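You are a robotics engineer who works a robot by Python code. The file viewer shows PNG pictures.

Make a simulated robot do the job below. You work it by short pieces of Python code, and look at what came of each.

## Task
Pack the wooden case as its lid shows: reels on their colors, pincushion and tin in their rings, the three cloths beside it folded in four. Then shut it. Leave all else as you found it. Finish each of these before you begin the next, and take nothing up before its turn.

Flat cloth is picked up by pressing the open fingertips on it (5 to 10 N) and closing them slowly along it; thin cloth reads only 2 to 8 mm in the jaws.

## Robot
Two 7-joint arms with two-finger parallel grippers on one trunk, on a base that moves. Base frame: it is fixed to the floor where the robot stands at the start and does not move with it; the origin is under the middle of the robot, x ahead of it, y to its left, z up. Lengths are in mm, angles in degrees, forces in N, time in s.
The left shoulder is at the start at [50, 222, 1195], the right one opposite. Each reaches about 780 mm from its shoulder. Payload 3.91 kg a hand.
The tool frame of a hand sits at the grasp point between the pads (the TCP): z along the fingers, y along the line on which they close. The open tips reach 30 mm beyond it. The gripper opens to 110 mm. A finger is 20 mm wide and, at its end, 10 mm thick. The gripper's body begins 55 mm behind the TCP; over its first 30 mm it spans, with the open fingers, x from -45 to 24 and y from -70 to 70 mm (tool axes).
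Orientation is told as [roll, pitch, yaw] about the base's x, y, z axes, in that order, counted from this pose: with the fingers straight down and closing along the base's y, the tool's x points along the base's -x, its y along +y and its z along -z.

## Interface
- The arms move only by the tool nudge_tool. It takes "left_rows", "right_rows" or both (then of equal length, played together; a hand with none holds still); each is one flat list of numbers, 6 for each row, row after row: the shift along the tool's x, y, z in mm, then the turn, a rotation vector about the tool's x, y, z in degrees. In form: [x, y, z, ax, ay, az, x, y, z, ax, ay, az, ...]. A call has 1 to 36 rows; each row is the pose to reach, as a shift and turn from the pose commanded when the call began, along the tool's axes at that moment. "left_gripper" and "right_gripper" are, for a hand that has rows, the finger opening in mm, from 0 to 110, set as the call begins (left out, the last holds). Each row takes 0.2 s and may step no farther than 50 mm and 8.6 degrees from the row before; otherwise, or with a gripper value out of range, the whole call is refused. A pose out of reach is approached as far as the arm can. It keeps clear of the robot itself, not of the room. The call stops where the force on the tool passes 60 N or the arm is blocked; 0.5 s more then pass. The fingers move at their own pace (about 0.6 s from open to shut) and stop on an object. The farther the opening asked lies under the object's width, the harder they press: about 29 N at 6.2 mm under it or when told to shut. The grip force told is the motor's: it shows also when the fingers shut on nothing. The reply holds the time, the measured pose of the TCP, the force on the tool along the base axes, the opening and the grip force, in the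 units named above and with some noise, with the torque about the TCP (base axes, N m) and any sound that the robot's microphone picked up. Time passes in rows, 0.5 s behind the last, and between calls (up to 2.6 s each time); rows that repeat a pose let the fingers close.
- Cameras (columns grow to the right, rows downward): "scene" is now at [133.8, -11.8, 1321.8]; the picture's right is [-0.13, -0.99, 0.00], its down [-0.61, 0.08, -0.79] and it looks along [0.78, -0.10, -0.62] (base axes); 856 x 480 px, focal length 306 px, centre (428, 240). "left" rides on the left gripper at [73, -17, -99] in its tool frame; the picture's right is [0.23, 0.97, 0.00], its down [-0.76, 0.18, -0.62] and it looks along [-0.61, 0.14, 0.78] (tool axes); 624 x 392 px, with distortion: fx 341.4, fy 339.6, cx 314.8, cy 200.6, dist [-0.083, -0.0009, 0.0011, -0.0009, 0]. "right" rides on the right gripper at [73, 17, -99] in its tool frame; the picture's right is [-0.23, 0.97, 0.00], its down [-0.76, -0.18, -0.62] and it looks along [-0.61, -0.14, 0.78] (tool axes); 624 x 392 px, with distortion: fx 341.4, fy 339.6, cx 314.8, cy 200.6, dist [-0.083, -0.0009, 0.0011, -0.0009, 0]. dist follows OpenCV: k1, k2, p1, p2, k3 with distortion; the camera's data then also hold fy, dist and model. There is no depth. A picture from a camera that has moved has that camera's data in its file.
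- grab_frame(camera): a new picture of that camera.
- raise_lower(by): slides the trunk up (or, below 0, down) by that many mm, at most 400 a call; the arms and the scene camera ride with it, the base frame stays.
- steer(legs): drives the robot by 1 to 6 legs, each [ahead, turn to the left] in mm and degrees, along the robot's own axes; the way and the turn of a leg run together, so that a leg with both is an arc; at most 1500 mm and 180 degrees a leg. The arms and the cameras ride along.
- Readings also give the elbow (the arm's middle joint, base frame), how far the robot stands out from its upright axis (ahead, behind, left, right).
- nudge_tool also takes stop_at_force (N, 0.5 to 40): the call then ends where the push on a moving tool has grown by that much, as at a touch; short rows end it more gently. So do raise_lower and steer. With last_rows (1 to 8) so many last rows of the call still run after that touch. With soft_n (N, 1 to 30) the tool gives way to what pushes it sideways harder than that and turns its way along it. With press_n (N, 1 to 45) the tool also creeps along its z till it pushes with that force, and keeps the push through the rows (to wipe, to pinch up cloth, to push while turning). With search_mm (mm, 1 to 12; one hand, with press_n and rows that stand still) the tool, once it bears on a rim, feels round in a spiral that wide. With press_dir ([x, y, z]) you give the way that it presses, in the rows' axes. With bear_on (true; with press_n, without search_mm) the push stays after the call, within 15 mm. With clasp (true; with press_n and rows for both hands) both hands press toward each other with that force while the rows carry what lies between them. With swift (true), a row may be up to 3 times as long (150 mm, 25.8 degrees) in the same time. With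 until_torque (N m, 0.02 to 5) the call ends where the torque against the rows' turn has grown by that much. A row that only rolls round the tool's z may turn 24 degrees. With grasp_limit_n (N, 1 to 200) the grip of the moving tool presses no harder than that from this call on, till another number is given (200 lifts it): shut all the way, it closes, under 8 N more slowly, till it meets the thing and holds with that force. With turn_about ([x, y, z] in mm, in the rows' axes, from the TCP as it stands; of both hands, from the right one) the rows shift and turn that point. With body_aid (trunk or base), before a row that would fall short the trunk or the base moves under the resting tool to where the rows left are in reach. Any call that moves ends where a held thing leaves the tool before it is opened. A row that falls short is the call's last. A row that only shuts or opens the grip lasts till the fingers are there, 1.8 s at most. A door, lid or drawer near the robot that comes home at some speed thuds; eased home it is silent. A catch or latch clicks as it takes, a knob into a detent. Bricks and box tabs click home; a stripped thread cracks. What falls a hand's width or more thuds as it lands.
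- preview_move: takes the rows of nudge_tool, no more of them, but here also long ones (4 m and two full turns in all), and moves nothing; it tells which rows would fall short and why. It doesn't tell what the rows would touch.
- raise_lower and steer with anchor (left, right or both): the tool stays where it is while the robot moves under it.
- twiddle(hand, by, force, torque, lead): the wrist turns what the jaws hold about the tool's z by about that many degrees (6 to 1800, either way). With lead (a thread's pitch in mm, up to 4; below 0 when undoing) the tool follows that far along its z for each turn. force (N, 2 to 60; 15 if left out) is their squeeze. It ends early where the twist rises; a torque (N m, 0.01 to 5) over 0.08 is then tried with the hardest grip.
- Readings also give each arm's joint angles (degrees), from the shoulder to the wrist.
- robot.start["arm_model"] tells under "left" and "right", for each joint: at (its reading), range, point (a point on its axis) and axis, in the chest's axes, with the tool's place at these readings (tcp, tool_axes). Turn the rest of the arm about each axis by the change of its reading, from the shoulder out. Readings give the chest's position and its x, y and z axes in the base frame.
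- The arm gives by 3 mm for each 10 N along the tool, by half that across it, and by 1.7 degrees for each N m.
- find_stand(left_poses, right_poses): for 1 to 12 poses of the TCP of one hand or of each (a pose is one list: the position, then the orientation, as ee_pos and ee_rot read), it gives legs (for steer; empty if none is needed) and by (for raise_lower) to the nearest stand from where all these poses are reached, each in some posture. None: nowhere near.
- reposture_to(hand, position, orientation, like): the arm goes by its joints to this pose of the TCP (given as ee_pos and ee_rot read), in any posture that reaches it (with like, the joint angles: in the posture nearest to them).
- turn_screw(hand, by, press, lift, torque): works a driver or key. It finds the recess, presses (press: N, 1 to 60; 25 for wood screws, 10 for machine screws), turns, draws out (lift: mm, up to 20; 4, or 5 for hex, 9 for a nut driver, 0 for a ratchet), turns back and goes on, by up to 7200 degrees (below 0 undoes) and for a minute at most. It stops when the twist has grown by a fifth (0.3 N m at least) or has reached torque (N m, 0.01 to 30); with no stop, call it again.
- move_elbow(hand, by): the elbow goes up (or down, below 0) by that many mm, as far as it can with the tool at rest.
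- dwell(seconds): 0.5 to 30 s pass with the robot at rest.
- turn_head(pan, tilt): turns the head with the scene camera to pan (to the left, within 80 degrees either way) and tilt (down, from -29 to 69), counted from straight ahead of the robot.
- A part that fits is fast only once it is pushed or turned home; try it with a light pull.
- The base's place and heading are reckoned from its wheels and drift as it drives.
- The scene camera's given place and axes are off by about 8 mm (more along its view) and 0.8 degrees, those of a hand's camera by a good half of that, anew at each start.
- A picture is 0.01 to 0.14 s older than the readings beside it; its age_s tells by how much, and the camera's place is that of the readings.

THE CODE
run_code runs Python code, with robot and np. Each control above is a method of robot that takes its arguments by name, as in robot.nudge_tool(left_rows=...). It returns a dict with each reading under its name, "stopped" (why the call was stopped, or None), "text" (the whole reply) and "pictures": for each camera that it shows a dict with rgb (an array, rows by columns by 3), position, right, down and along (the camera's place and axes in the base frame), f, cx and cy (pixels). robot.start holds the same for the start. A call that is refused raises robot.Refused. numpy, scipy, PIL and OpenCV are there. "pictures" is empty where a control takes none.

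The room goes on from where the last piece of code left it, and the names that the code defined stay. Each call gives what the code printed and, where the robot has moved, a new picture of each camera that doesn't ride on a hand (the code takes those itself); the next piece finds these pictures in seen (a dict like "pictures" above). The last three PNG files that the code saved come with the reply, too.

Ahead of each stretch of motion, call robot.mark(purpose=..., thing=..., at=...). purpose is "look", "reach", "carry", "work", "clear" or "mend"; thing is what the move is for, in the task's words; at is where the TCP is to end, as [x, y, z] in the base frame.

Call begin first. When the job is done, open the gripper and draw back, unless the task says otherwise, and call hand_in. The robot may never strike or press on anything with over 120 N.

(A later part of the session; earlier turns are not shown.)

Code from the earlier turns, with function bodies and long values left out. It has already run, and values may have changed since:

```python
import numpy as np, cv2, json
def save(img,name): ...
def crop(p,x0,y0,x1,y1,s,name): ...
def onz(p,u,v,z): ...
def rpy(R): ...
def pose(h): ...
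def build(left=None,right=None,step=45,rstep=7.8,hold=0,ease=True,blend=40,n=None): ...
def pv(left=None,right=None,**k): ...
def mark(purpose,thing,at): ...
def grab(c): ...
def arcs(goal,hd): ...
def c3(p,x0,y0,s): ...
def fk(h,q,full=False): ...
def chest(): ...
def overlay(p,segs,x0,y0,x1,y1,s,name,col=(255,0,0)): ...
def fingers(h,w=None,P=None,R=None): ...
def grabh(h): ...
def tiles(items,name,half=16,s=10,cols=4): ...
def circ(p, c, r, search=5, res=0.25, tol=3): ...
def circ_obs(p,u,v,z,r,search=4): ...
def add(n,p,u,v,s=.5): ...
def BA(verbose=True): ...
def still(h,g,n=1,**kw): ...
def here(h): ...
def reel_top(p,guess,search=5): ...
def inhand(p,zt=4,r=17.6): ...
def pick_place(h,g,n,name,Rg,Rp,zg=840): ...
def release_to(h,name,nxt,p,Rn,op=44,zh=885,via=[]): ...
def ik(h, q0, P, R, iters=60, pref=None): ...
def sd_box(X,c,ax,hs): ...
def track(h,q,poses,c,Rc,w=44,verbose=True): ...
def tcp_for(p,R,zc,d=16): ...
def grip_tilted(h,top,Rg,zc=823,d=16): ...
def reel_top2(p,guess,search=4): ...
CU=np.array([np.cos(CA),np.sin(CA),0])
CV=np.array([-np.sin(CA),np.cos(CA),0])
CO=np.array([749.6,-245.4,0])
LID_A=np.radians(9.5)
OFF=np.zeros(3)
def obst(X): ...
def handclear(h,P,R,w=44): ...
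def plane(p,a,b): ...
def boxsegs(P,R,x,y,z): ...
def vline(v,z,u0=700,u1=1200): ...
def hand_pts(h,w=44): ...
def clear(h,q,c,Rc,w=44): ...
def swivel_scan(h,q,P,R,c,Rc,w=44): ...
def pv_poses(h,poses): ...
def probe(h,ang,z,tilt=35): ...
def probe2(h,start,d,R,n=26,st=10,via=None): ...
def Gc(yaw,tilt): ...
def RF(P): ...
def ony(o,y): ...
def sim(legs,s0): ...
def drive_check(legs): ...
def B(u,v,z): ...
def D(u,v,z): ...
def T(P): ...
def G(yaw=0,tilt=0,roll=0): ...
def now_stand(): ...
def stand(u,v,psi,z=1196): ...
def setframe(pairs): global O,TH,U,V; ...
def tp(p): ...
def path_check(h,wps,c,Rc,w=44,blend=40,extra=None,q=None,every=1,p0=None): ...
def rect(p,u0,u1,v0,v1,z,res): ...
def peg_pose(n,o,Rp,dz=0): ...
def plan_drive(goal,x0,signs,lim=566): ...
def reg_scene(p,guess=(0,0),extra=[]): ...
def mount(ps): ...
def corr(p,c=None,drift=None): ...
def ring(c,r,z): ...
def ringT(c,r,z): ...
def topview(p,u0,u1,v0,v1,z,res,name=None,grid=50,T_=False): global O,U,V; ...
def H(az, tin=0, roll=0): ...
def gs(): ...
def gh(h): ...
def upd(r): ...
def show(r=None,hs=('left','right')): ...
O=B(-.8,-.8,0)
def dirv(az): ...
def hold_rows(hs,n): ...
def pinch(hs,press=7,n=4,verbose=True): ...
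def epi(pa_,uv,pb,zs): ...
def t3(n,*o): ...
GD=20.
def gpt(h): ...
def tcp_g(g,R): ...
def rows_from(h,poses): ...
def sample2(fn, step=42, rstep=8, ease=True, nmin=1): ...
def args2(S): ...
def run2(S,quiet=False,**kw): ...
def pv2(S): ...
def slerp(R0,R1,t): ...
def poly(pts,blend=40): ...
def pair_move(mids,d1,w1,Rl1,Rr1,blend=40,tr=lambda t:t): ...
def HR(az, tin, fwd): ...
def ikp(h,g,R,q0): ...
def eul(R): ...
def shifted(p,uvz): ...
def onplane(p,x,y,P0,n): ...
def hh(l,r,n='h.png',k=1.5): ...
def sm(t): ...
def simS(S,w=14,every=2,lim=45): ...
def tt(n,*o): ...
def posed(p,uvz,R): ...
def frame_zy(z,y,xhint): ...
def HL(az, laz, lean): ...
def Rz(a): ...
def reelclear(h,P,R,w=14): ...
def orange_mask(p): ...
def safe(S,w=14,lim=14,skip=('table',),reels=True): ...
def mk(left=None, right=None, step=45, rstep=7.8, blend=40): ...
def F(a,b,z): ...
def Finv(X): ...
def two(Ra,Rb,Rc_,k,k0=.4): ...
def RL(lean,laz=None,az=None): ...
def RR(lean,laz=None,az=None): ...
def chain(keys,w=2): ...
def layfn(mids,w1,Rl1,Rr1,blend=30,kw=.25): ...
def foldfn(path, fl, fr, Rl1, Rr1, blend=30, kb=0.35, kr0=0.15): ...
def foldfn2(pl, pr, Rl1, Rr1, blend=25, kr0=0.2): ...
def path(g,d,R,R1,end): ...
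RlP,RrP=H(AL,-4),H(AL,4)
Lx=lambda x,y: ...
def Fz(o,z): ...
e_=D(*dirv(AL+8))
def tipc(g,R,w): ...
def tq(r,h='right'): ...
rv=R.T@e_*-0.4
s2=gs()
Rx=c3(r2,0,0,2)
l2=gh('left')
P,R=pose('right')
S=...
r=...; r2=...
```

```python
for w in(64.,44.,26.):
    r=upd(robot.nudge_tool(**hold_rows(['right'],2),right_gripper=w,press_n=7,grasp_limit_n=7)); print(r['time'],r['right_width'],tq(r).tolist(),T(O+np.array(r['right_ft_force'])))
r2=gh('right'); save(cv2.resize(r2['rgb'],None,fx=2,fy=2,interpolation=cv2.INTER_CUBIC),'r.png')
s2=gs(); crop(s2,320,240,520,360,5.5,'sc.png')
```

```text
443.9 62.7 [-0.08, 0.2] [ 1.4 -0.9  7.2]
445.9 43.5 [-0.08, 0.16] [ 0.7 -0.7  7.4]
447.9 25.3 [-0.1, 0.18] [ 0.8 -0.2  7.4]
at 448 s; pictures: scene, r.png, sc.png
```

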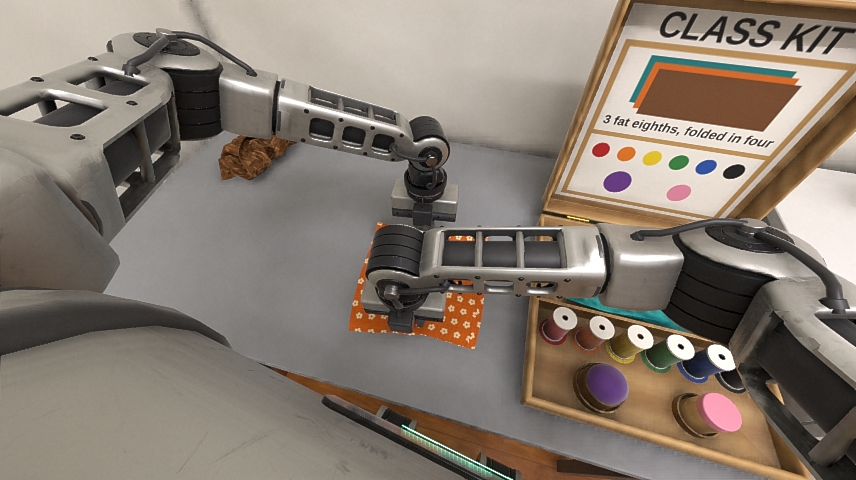

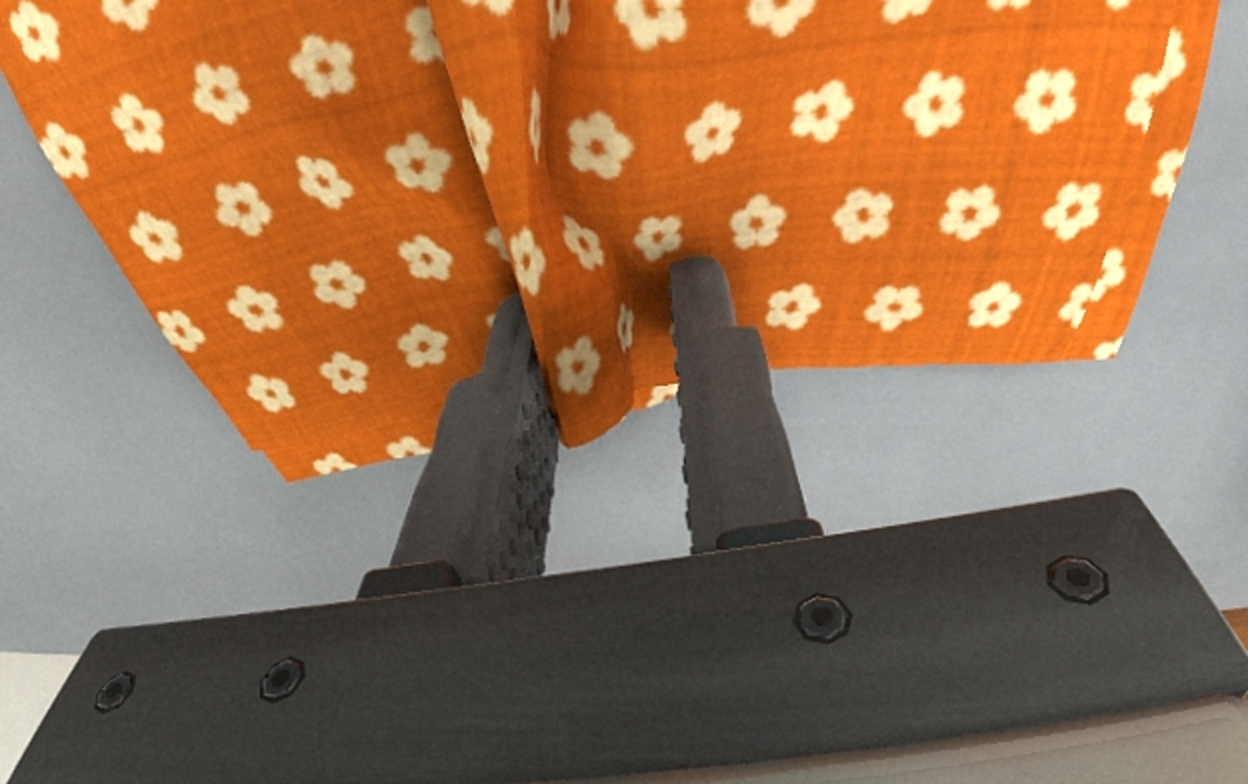

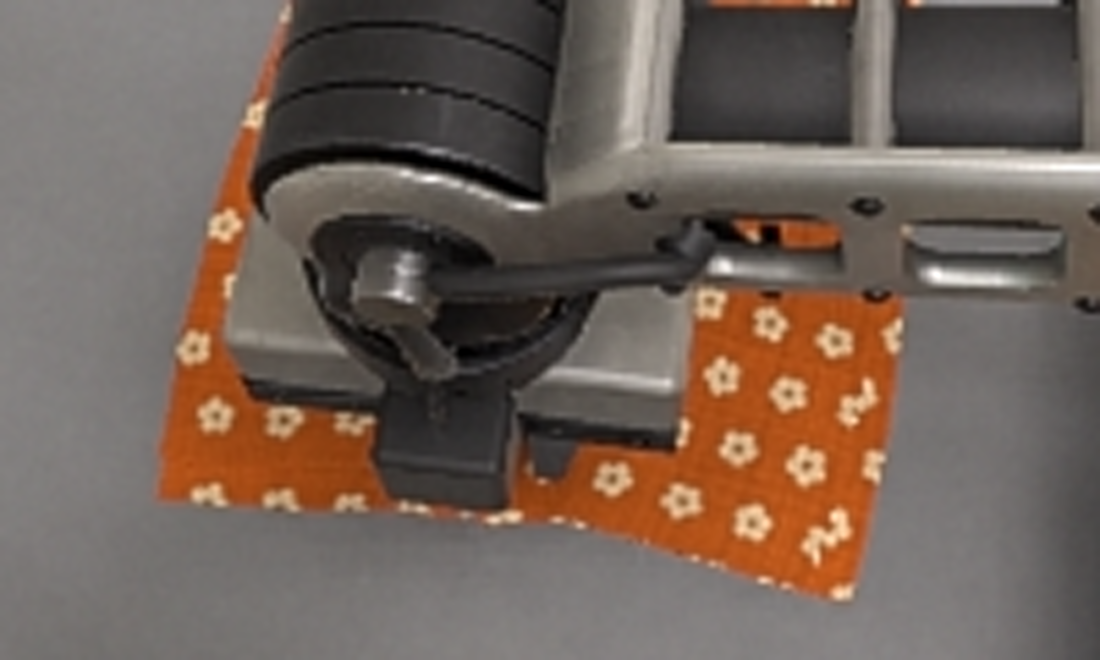

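```python
P,R=pose('right')
tgt=tcp_g(F(21,12,796),RrP); d=R.T@(tgt-P)
r=upd(robot.nudge_tool(right_rows=[float(x) for x in np.r_[d,0,0,0]]*2)); print(Finv(gpt('right')),T(O+np.array(r['right_ft_force'])))
r=upd(robot.nudge_tool(**hold_rows(['right'],3),right_gripper=0.,grasp_limit_n=7)); print(r['time'],r['right_width'],r['right_grasp_force'])
r2=gh('right'); crop(r2,0,0,624,280,2,'r0.png')
r=upd(robot.nudge_tool(**hold_rows(['left','right'],3),left_gripper=0.,right_gripper=0.,grasp_limit_n=15)); show(r)
r2=gh('right'); crop(r2,0,0,624,280,2,'r.png')
s2=gs(); crop(s2,320,240,520,360,5.5,'sc.png')
```

```text
[ 20.6  11.1 793.5] [ 0.8  0.1 -0.3]
450.9 2.9 7.1
left uvz [878.  140.1 812. ] F [1.2 0.5 6.4] w 3.8 g 16.7 elb [ 760.  372. 1117.] q [78, 37, -106, 90, -97, 68, 71]
right uvz [705.9 120.  813.4] F [1.6 0.7 1.1] w 2.6 g 14.1 elb [ 714. -165. 1058.] q [67, -10, -105, 91, -117, 80, 91]
t 451.9 chest z 1174.5
at 452 s; pictures: scene, r0.png, r.png, sc.png
```

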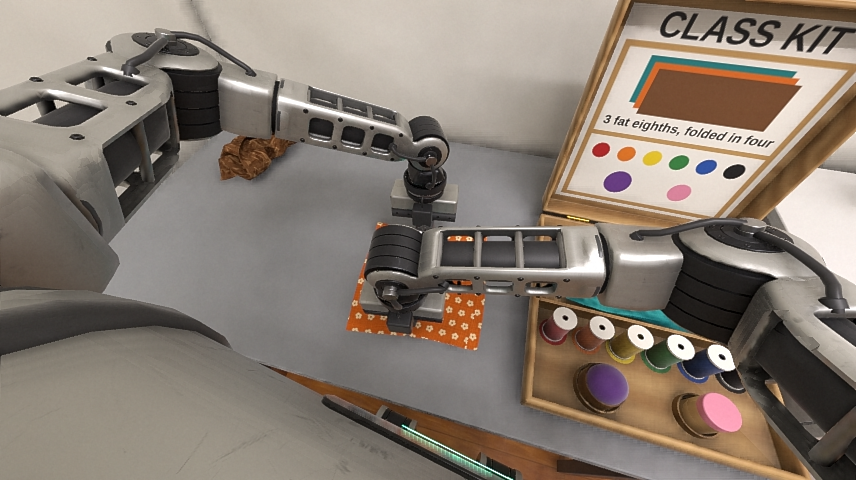

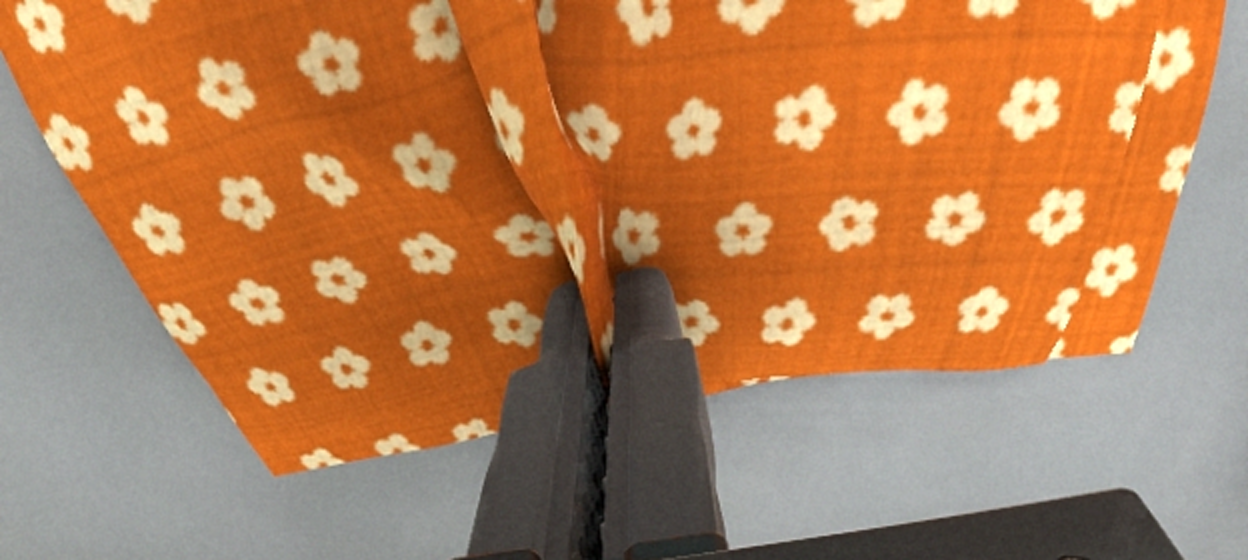

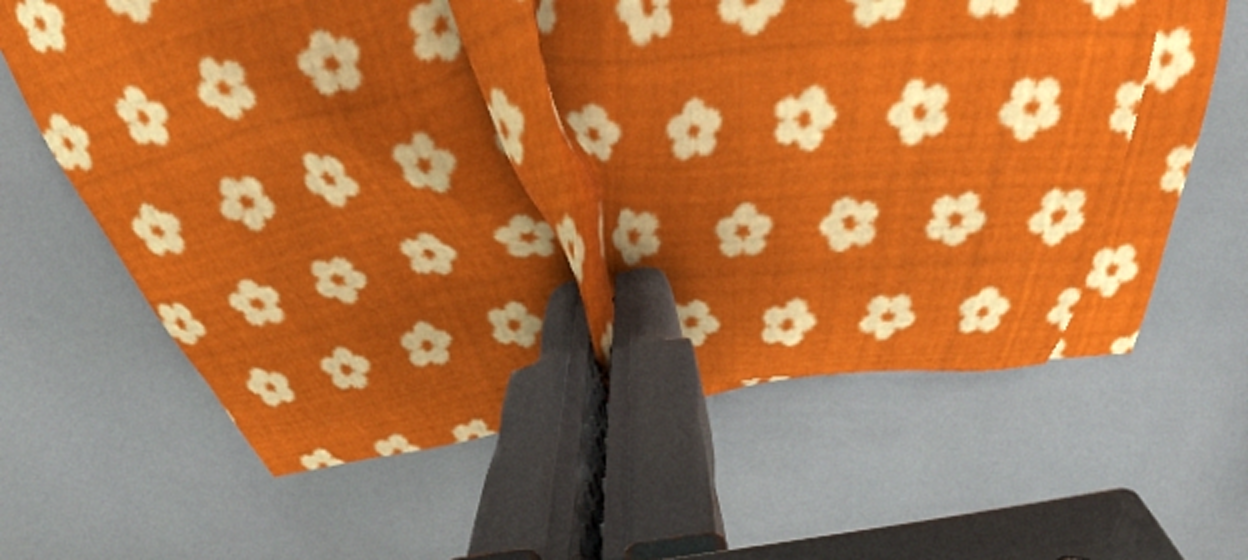

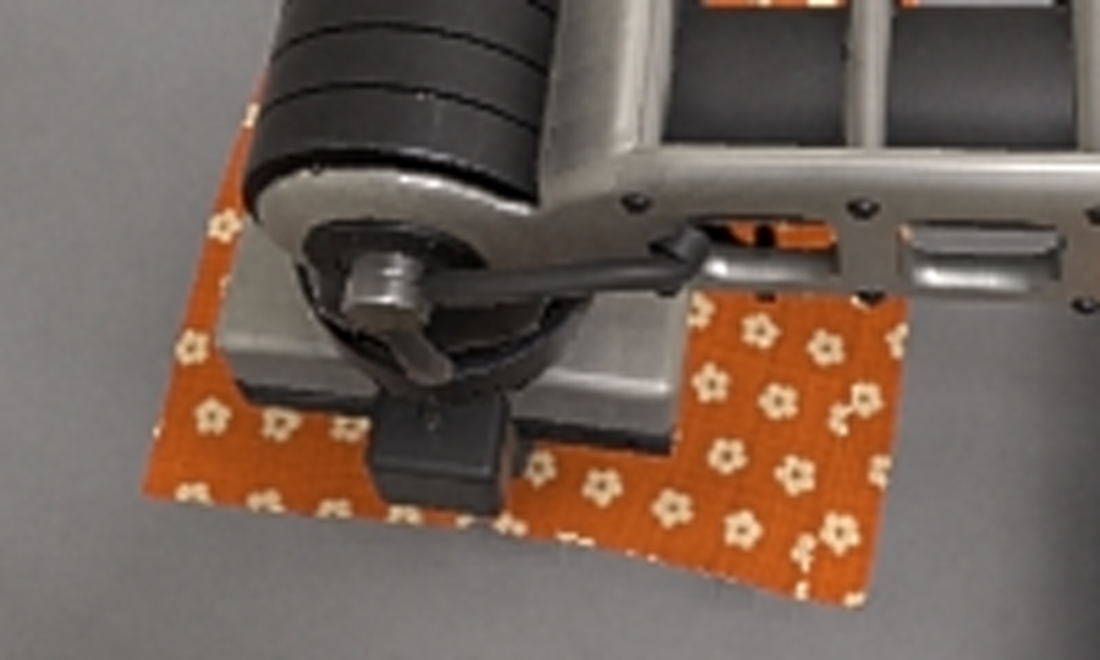

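```python
S=mk(left=[(pose('left')[0]+[0,0,17],pose('left')[1])],right=[(pose('right')[0]+[0,0,15],pose('right')[1])],step=8)
mark('work','orange cloth',S['right'][-1][0])
run2(S)
r2=gh('right'); crop(r2,0,0,624,280,2,'r.png')
s2=gs(); crop(s2,320,240,520,360,5.5,'sc.png')
```

```text
left uvz [877.5 140.8 825.5] F [-0.4  0.3 -1.3] w 3.8 g 15.7 elb [ 760.  376. 1123.] q [79, 38, -105, 92, -96, 70, 71]
right uvz [706.3 120.8 827.9] F [-0.   0.1 -0.2] w 2.6 g 13.7 elb [ 716. -165. 1065.] q [69, -10, -103, 92, -116, 82, 91]
t 452.9 chest z 1174.5
at 453 s; pictures: scene, r.png, sc.png
```

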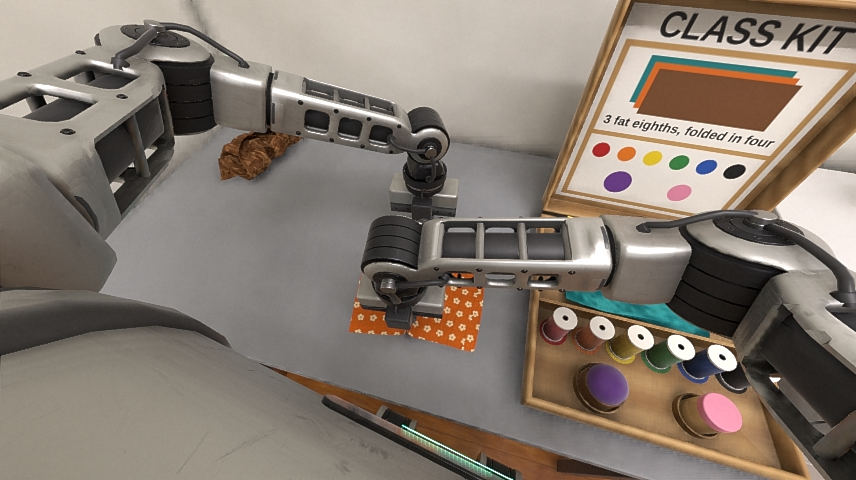

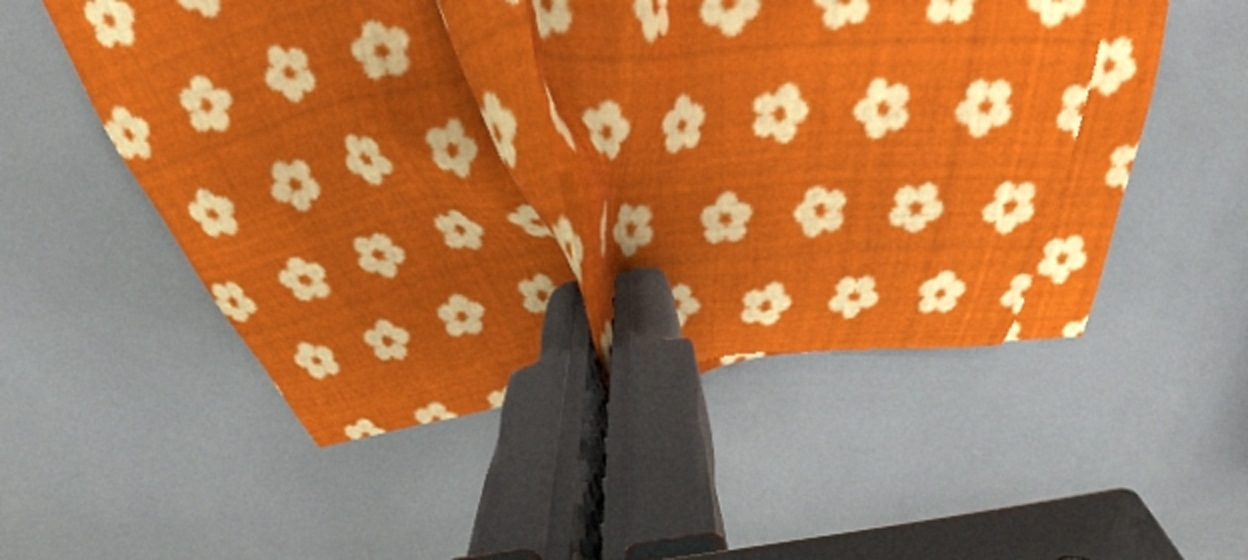

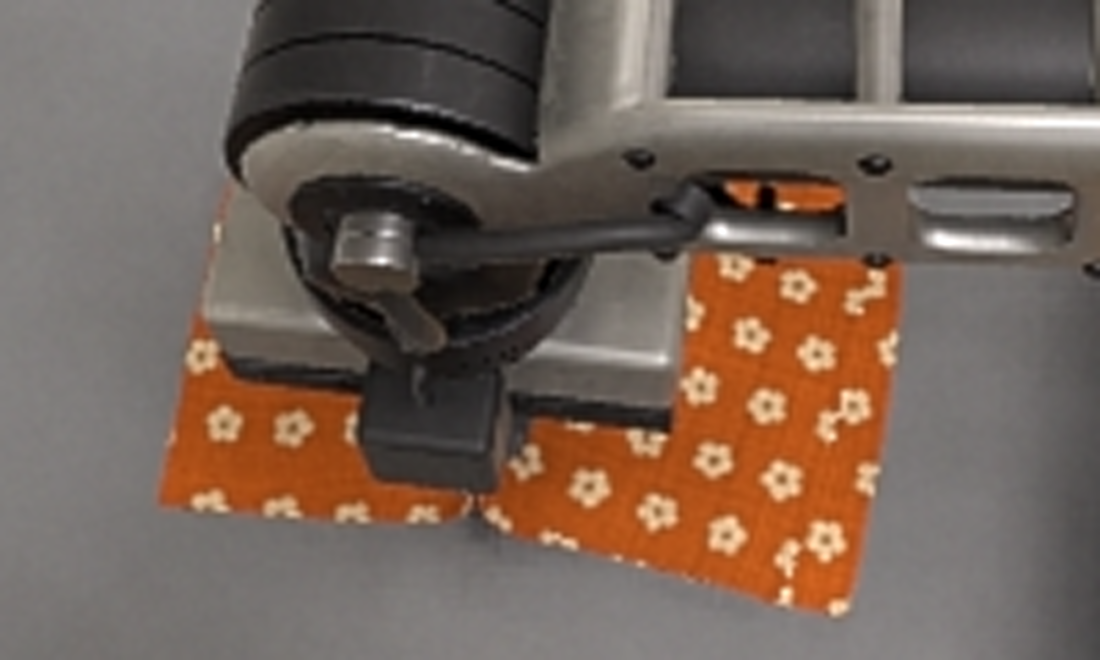

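```python
print(Finv(gpt('left')),Finv(gpt('right')))
S=mk(left=[(tcp_g(F(190,8,848),RlP),RlP)],right=[(tcp_g(F(21,10,848),RrP),RrP)],step=12)
if safe(S,4,18) and pv2(S):
    mark('work','orange cloth',S['right'][-1][0])
    run2(S)
    r2=gh('right'); l2=gh('left'); hh(l2,r2)
    s2=gs(); crop(s2,320,240,520,360,5.5,'sc.png')
```

```text
[190.2   7.8 805.6] [ 20.8  11.9 808. ]
clearance {('left', 'table'): (22, 0), ('right', 'table'): (24, 0)}
5 rows: every row is in reach
left uvz [877.5 140.9 868.2] F [-1.2  1.6 -2.6] w 3.8 g 15.4 elb [ 758.  385. 1143.] q [84, 40, -103, 96, -93, 74, 72]
right uvz [707.1 119.3 868.5] F [-0.9 -0.3 -0.9] w 2.6 g 13.8 elb [ 723. -167. 1085.] q [73, -9, -99, 96, -112, 86, 92]
t 454.2 chest z 1174.5
at 454 s; pictures: scene, h.png, sc.png
```

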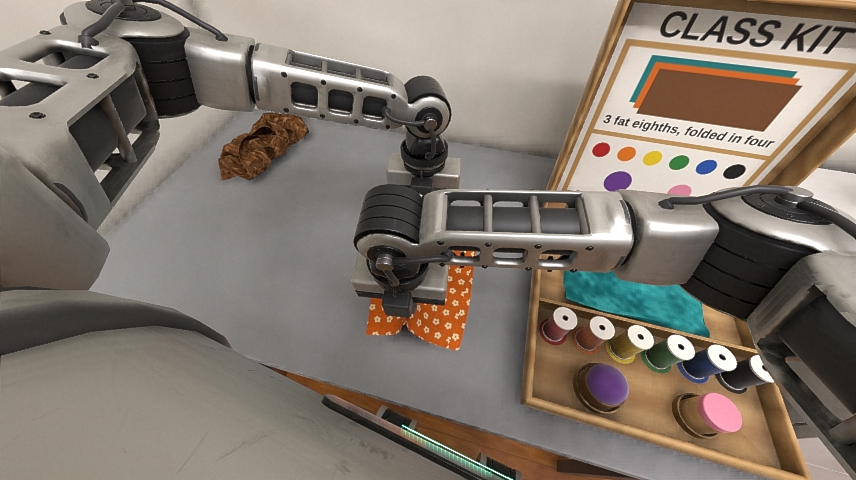

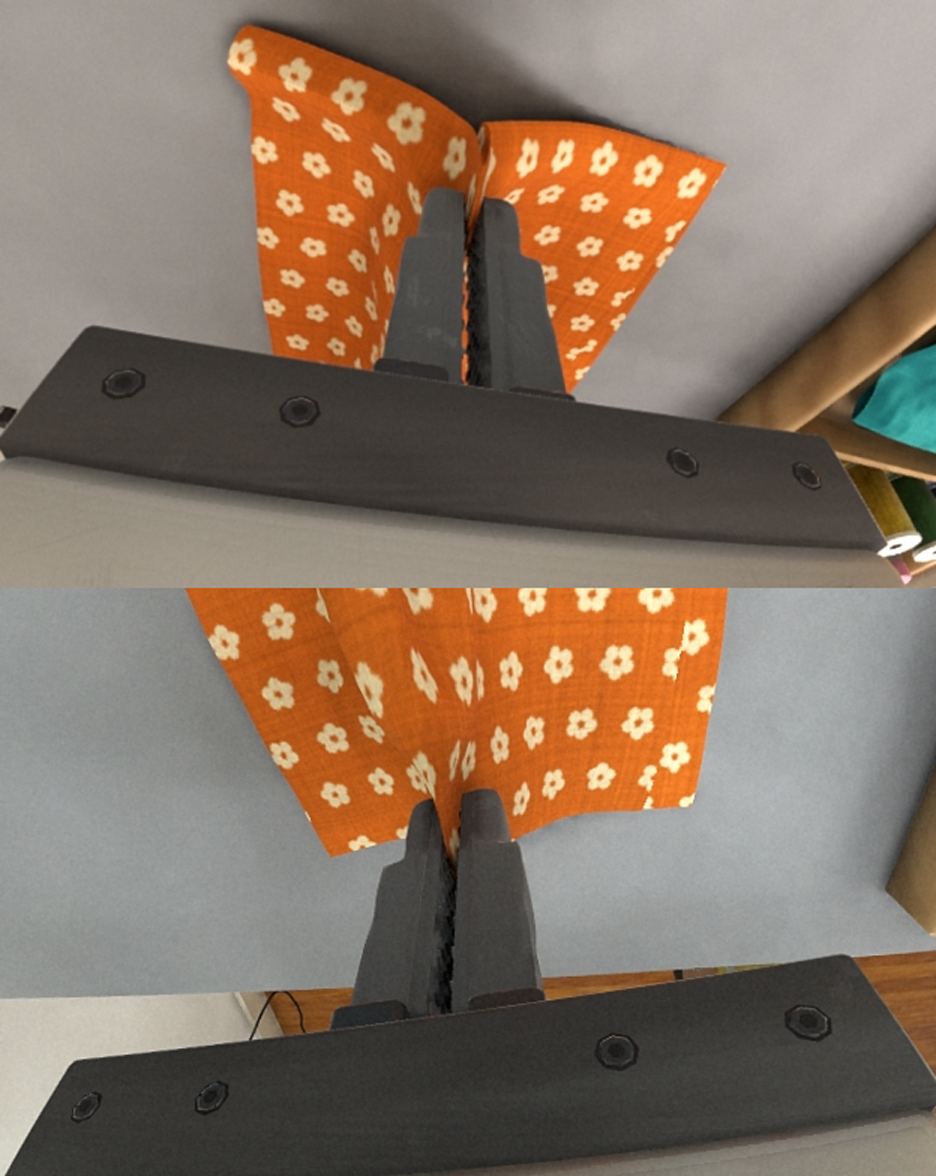

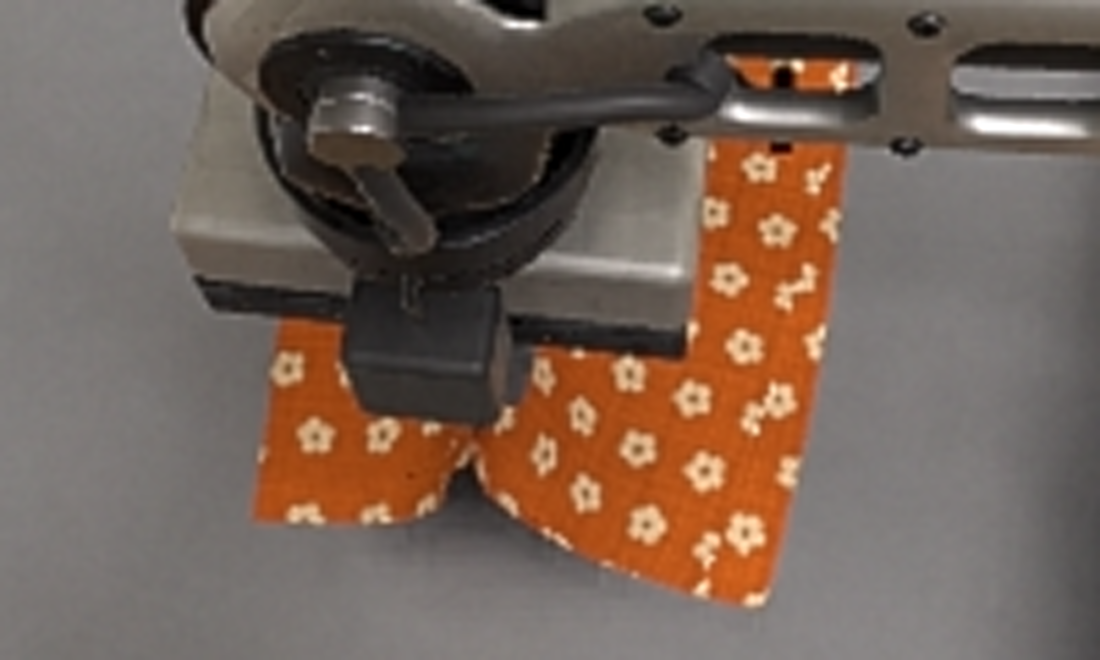

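```python
S=mk(left=[(tcp_g(F(190,8,945),RlP),RlP)],right=[(tcp_g(F(21,10,945),RrP),RrP)],step=20)
if safe(S,4,18) and pv2(S):
    mark('work','orange cloth',S['right'][-1][0])
    run2(S)
    r2=gh('right'); l2=gh('left'); hh(l2,r2)
    s2=gs(); crop(s2,320,200,520,360,5.5,'sc.png')
```

```text
clearance {}
7 rows: every row is in reach
left uvz [876.5 140.  964.8] F [-0.1 -0.1 -1.6] w 3.8 g 16.3 elb [ 754.  394. 1183.] q [93, 42, -98, 101, -86, 86, 74]
right uvz [706.4 117.6 964.5] F [ 1.8 -1.3  0. ] w 2.6 g 14.3 elb [ 734. -170. 1130.] q [81, -9, -88, 101, -102, 95, 94]
t 456.0 chest z 1174.5
at 457 s; pictures: scene, h.png, sc.png
```

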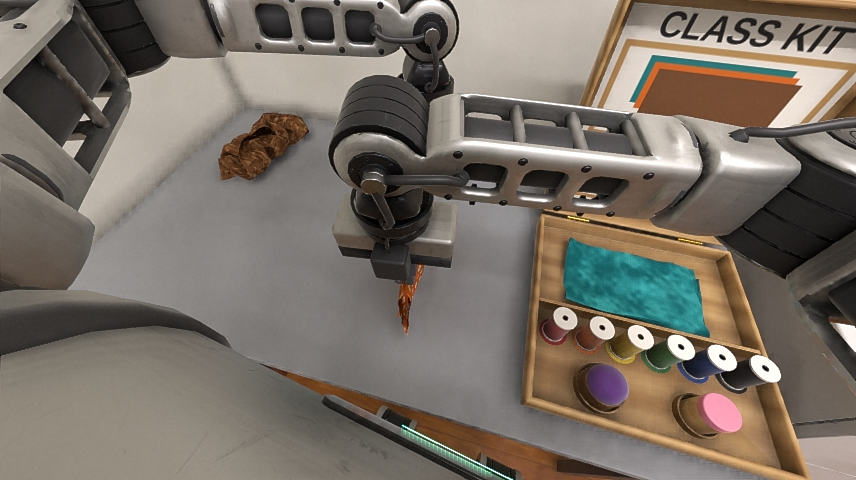

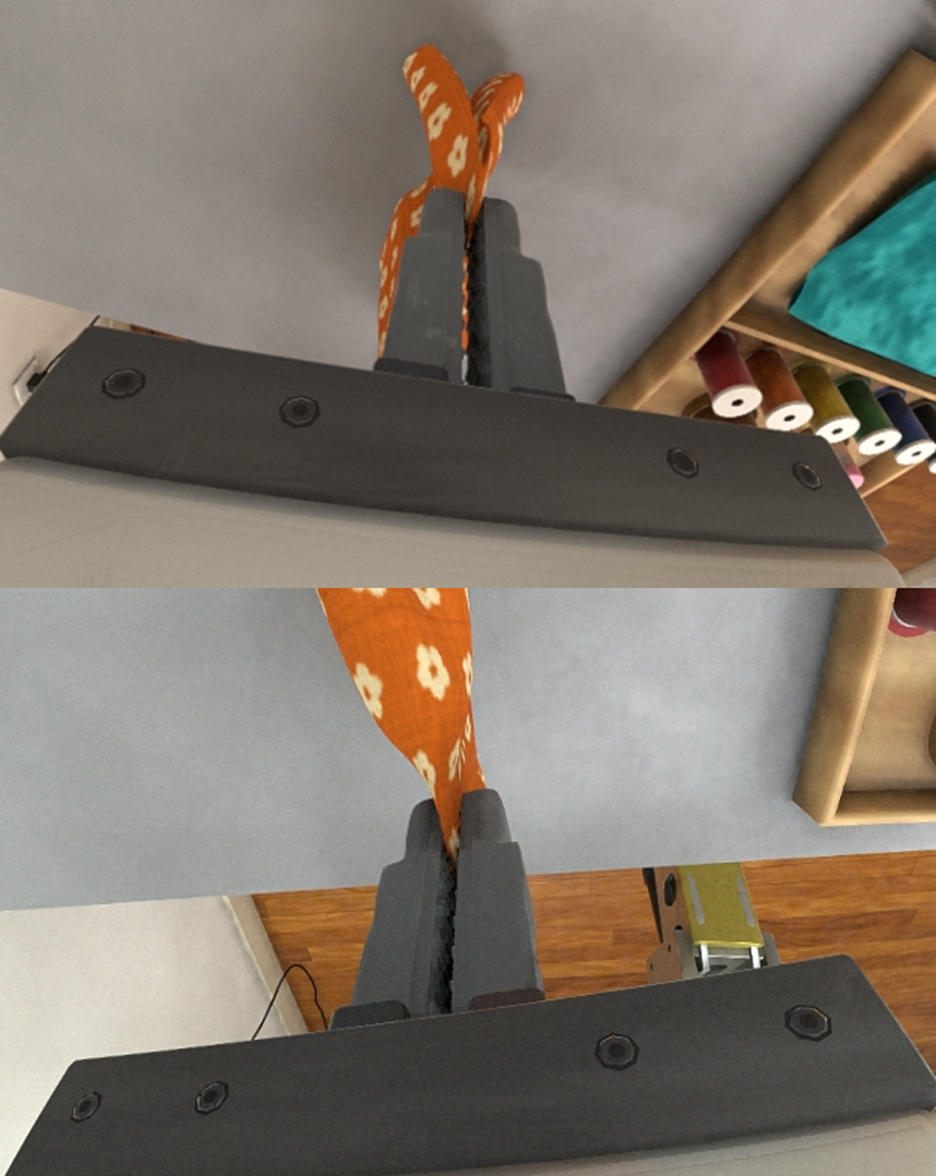

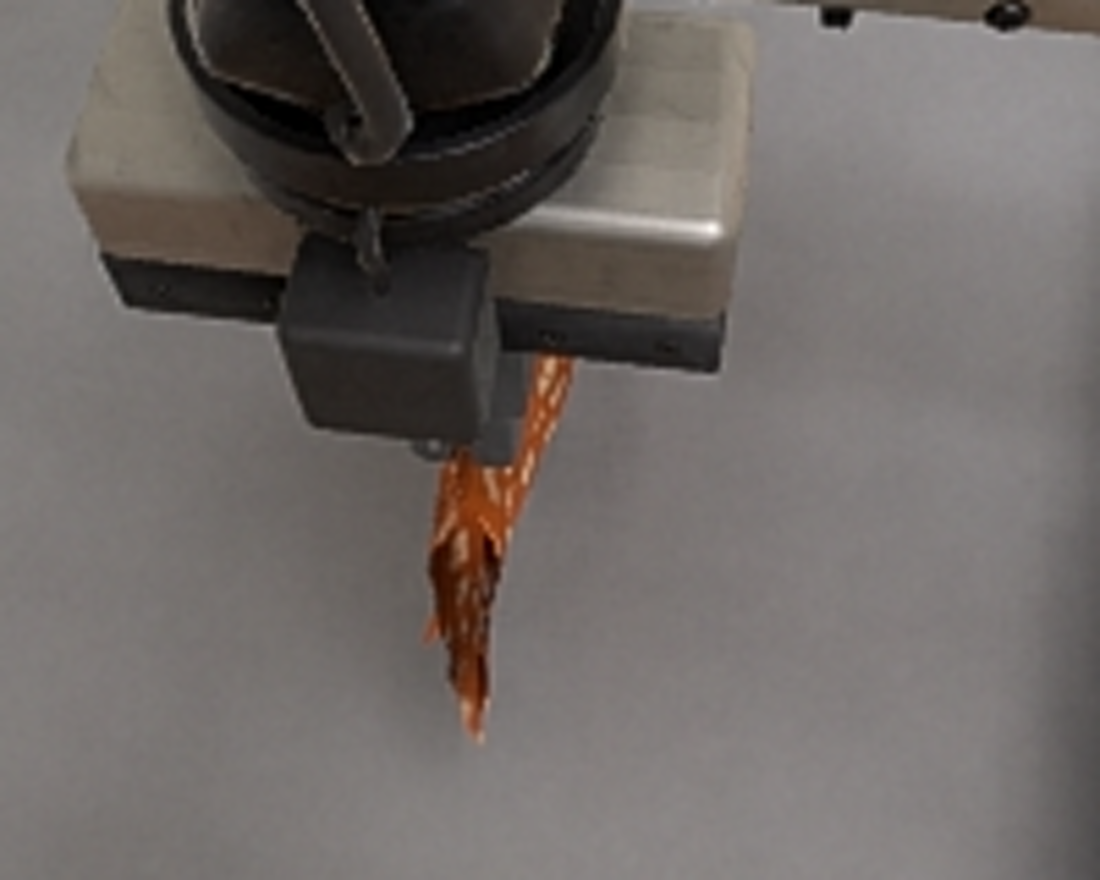

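```python
w0=np.linalg.norm(gpt('left')-gpt('right')); print(w0)
RlC,RrC=HR(74,-8,22),HR(90,5,22)
fn=pair_move([np.array([835,90,985.]),np.array([875,-60,998.]),np.array([962,-243,972.])],[0,1,0],w0,RlC,RrC,blend=60,tr=lambda t:sm(t/.85))
S=sample2(fn,step=30,rstep=6)
simS(S,4,every=2); print(safe(S,4,18),pv2(S))
for i in range(0,len(S['left']),2): print(i,[T(S[h][i][0]+S[h][i][1][:,2]*GD).round().tolist() for h in S])
```

```text
168.89244530681134
left 0 [886, 132, 974] [94, 40, -97, 98, -85, 86, 74] 0.0 {}
left 2 [912, 111, 999] [95, 35, -95, 91, -83, 88, 76] 0.0 {}
left 4 [922, 88, 1008] [96, 33, -94, 89, -83, 85, 85] 0.0 {}
left 6 [922, 68, 1011] [96, 31, -94, 90, -85, 83, 97] 0.0 {}
left 8 [918, 49, 1014] [97, 30, -94, 92, -88, 80, 109] 0.0 {}
left 10 [914, 28, 1015] [97, 28, -95, 94, -91, 78, 122] 0.0 {}
left 12 [910, 3, 1013] [97, 24, -95, 95, -95, 76, 136] 0.0 {}
left 14 [910, -31, 1009] [97, 18, -96, 92, -99, 75, 149] 0.0 {}
left 16 [919, -75, 1002] [96, 9, -97, 84, -102, 75, 156] 0.0 {}
left 18 [941, -125, 995] [94, -2, -97, 67, -101, 73, 152] 0.0 {'lid': (34, 118)}
left 20 [955, -156, 991] [92, -10, -96, 53, -101, 72, 146] 0.0 {'lid': (20, 104)}
right 0 [716, 109, 973] [82, -7, -86, 101, -101, 96, 92] 0.0 {}
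right 2 [746, 68, 999] [85, 0, -84, 104, -98, 98, 80] 0.0 {}
right 4 [766, 16, 1008] [87, 10, -83, 110, -99, 98, 66] 0.0 {}
right 6 [783, -33, 1011] [88, 19, -83, 114, -100, 97, 50] 0.0 {}
right 8 [801, -77, 1013] [89, 28, -84, 117, -102, 94, 33] 0.0 {}
right 10 [823, -119, 1014] [89, 36, -84, 117, -104, 90, 14] 0.0 {}
right 12 [850, -159, 1013] [88, 43, -84, 114, -105, 85, -6] 0.0 {}
right 14 [881, -202, 1009] [88, 48, -85, 108, -105, 79, -27] 0.0 {}
right 16 [914, -248, 1002] [86, 50, -85, 100, -103, 74, -47] 0.0 {}
right 18 [940, -298, 995] [85, 52, -84, 90, -100, 71, -60] 0.0 {'lid': (40, 129)}
right 20 [955, -329, 990] [85, 51, -84, 83, -98, 70, -67] 0.0 {'lid': (25, 115)}
clearance {('left', 'lid'): (20, 20), ('right', 'lid'): (25, 20)}
21 rows: every row is in reach
True True
0 [[885.0, 132.0, 954.0], [717.0, 109.0, 953.0]]
2 [[912.0, 111.0, 979.0], [748.0, 68.0, 979.0]]
4 [[922.0, 87.0, 988.0], [769.0, 16.0, 988.0]]
6 [[923.0, 66.0, 991.0], [786.0, -33.0, 991.0]]
8 [[921.0, 47.0, 994.0], [806.0, -77.0, 994.0]]
10 [[917.0, 25.0, 995.0], [829.0, -119.0, 995.0]]
12 [[915.0, -0.0, 994.0], [856.0, -158.0, 994.0]]
14 [[916.0, -34.0, 990.0], [888.0, -201.0, 990.0]]
16 [[925.0, -77.0, 984.0], [922.0, -246.0, 984.0]]
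18 [[947.0, -128.0, 976.0], [947.0, -297.0, 976.0]]
20 [[962.0, -159.0, 972.0], [962.0, -327.0, 972.0]]
at 457 s; pictures: scene
```

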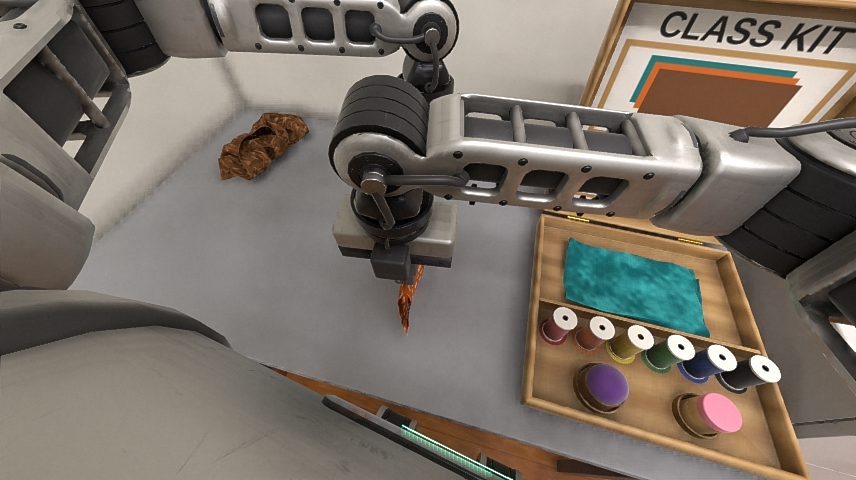

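```python
mark('carry','orange cloth',B(833,-327,830))
run2(S)
s2=gs(); r2=gh('right'); l2=gh('left'); hh(l2,r2)
crop(s2,520,100,800,360,4,'sc.png')
```

```text
left uvz [ 953.9 -156.5  990.8] F [ 0.   2.8 -1.2] w 3.8 g 15.6 elb [ 776.  134. 1186.] q [93, -10, -97, 54, -100, 72, 146]
right uvz [ 954.7 -328.1  990.7] F [0.4 0.1 0.3] w 2.6 g 14.3 elb [ 611. -442. 1154.] q [84, 51, -82, 83, -99, 70, -66]
t 461.4 chest z 1172.7
at 461 s; pictures: scene, h.png, sc.png
```

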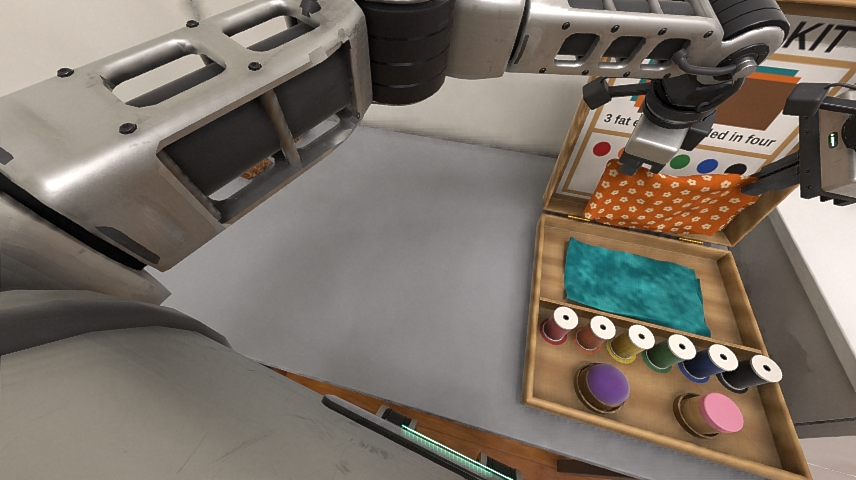

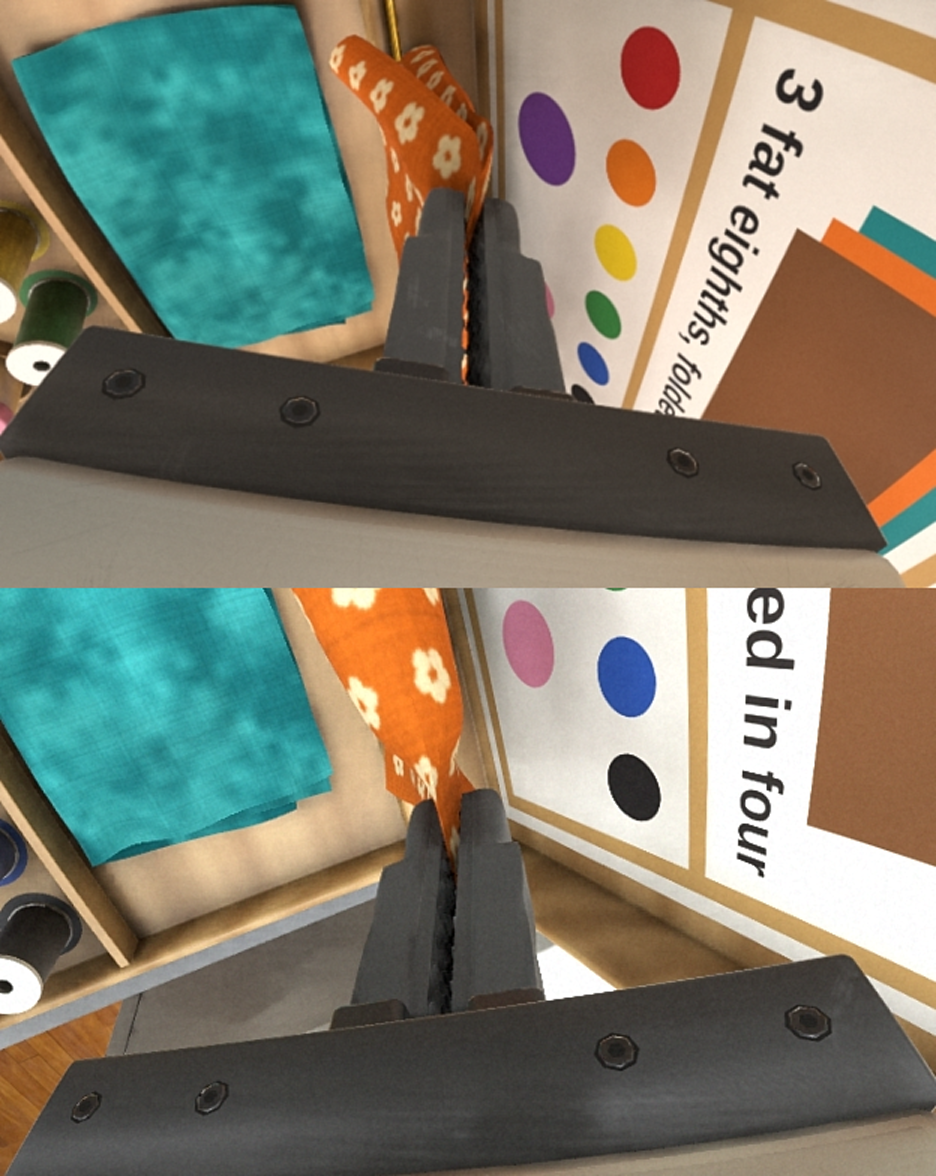

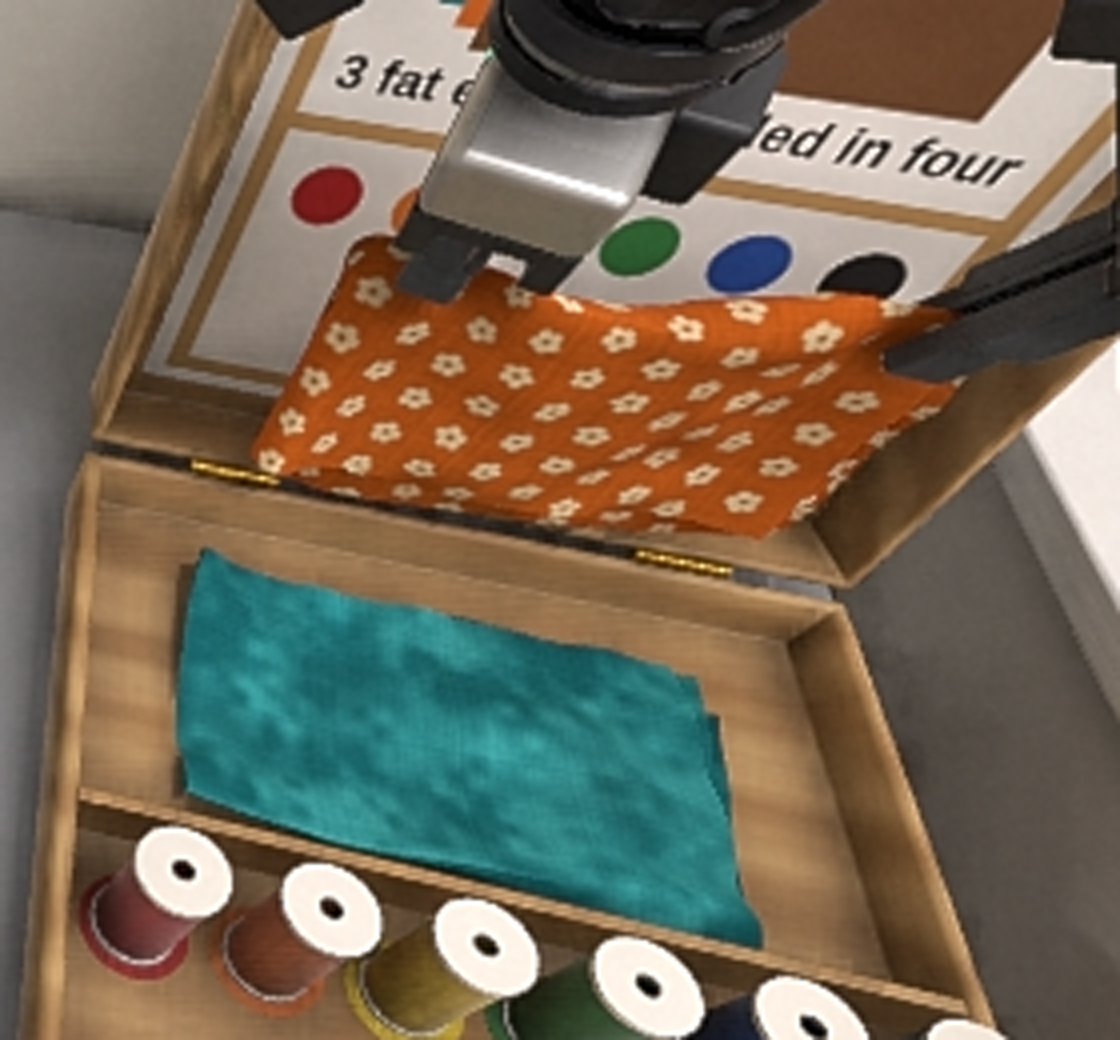

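```python
s2=gs(); r2=gh('right'); l2=gh('left')
Lx=lambda x,y:(l2,(x+.5)/1.5-.5,(y+.5)/1.5-.5); Rx=lambda x,y:(r2,(x+.5)/1.5-.5,(y-588+.5)/1.5-.5); Sx=c3(s2,520,100,4)
tt('frontleft',Lx(340,42),Sx(258,468)); tt('backleft',Lx(420,48),Sx(305,484)); tt('frontright',Rx(388,790),Sx(765,537))
print(gpt('left'),gpt('right'))
for n,o in(('tealFL',(Lx(14,60),Sx(188,793))),('tealBL',(Lx(297,7),Sx(205,549))),('tealBR',(Rx(330,778),Sx(697,678))),('tealFR',(Rx(93,864),Sx(762,943)))): tt(n,*o)
print('wall',T(onz(*Sx(450,521),818)),T(onz(*Sx(450,572),787)))
```

```text
frontleft [ 948.3 -135.8  859.6] [1.0, 1.0]
backleft [ 991.2 -170.2  810.3] [9.2, 9.2]
frontright [ 957.9 -343.5  863.1] [2.7, 2.7]
[ 960.7 -159.2  972.2] [ 962.3 -326.3  972.3]
tealFL [ 811.6 -126.4  802.4] [0.4, 0.4]
tealBL [ 937.2 -130.9  812.1] [0.3, 0.3]
tealBR [ 933.9 -352.3  793.6] [1.1, 1.1]
tealFR [ 801.3 -344.5  802.6] [2.7, 2.7]
wall [ 978.2 -241.3  818. ] [ 974.4 -256.5  787. ]
at 462 s; pictures: none, as the robot has not moved
```

```python
def lidreal(S,w=4):
    # least distance of the hands to the lid's real parts (panel and four rims)
    up=np.array([np.sin(LID_A),0,np.cos(LID_A)]); bk=np.array([np.cos(LID_A),0,-np.sin(LID_A)]); Rb=np.stack([bk,[0,1,0],up],1); o=np.array([228,0,822.]); out={}
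    for h in S:
        m=1e9
        for P,R in S[h]:
            hp,hr=hand_pts(h,w); X=T(P+hp@R.T)-OFF; Y=np.stack([(X-CO)@CU,(X-CO)@CV,X[:,2]],1)
            parts=[(o+up*173+bk*42,(6,178,173)),(o+up*173+bk*24+[0,167,0],(24,11,173)),(o+up*173+bk*24-[0,167,0],(24,11,173)),(o+up*6+bk*24,(24,178,6)),(o+up*340+bk*24,(24,178,6))]
            m=min(m,min((sd_box(Y,c_,Rb,np.array(s_,float))-hr).min() for c_,s_ in parts))
        out[h]=round(float(m),1)
    return out
VM=-243.
def casefn(pts,Rl1,Rr1,blend=15,k0=.3):
    return pair_move([np.array([u,VM,z],float) for u,z in pts],[0,1,0],np.linalg.norm(gpt('left')-gpt('right')),Rl1,Rr1,blend=blend,tr=lambda t:sm((t-k0)/(1-k0)))
fn=casefn([(983,953),(981,930),(964,905),(925,874),(880,840),(848,821),(835,817)],HR(72,-6,12),HR(90,5,12))
S=sample2(fn,step=16,rstep=5)
simS(S,4,every=3); print(safe(S,18,12,skip=('table','lid','case')),pv2(S),lidreal(S))
```

```text
left 0 [960, -157, 985] [92, -11, -97, 51, -100, 71, 144] 0.0 {'lid': (14, 98)}
left 3 [970, -157, 943] [88, -13, -99, 46, -101, 67, 142] 0.0 {'lid': (-1, 82)}
left 6 [938, -157, 909] [85, -11, -102, 54, -104, 66, 150] 0.0 {'lid': (22, 104)}
left 9 [901, -157, 879] [83, -10, -103, 59, -104, 67, 154] 0.0 {'case': (28, 207)}
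left 12 [863, -157, 852] [80, -10, -105, 63, -104, 67, 158] 0.0 {'case': (1, 183)}
left 15 [831, -157, 837] [79, -10, -106, 68, -106, 67, 163] 0.0 {'case': (-13, 168)}
right 0 [961, -328, 985] [83, 50, -82, 81, -99, 69, -67] 0.0 {'lid': (18, 108)}
right 3 [970, -328, 943] [79, 48, -84, 77, -100, 65, -69] 0.0 {'lid': (2, 92)}
right 6 [938, -328, 908] [76, 52, -85, 84, -103, 61, -65] 0.0 {'lid': (28, 115)}
right 9 [901, -328, 879] [73, 56, -87, 89, -103, 61, -63] 0.0 {'case': (28, 206)}
right 12 [862, -328, 851] [70, 59, -89, 94, -104, 61, -61] 0.0 {'case': (0, 181)}
right 15 [831, -328, 836] [68, 63, -90, 99, -106, 59, -58] 0.0 {'case': (-14, 167)}
clearance {('left', 'lid'): (-8, 2), ('left', 'case'): (-14, 15), ('left', 'table'): (24, 15), ('left', 'reels'): (33, 15), ('right', 'lid'): (-5, 2), ('right', 'case'): (-15, 15), ('right', 'table'): (23, 15), ('right', 'reels'): (31, 15)}
16 rows: every row is in reach
True True {'left': 32.0, 'right': 31.2}
at 462 s; pictures: scene
```

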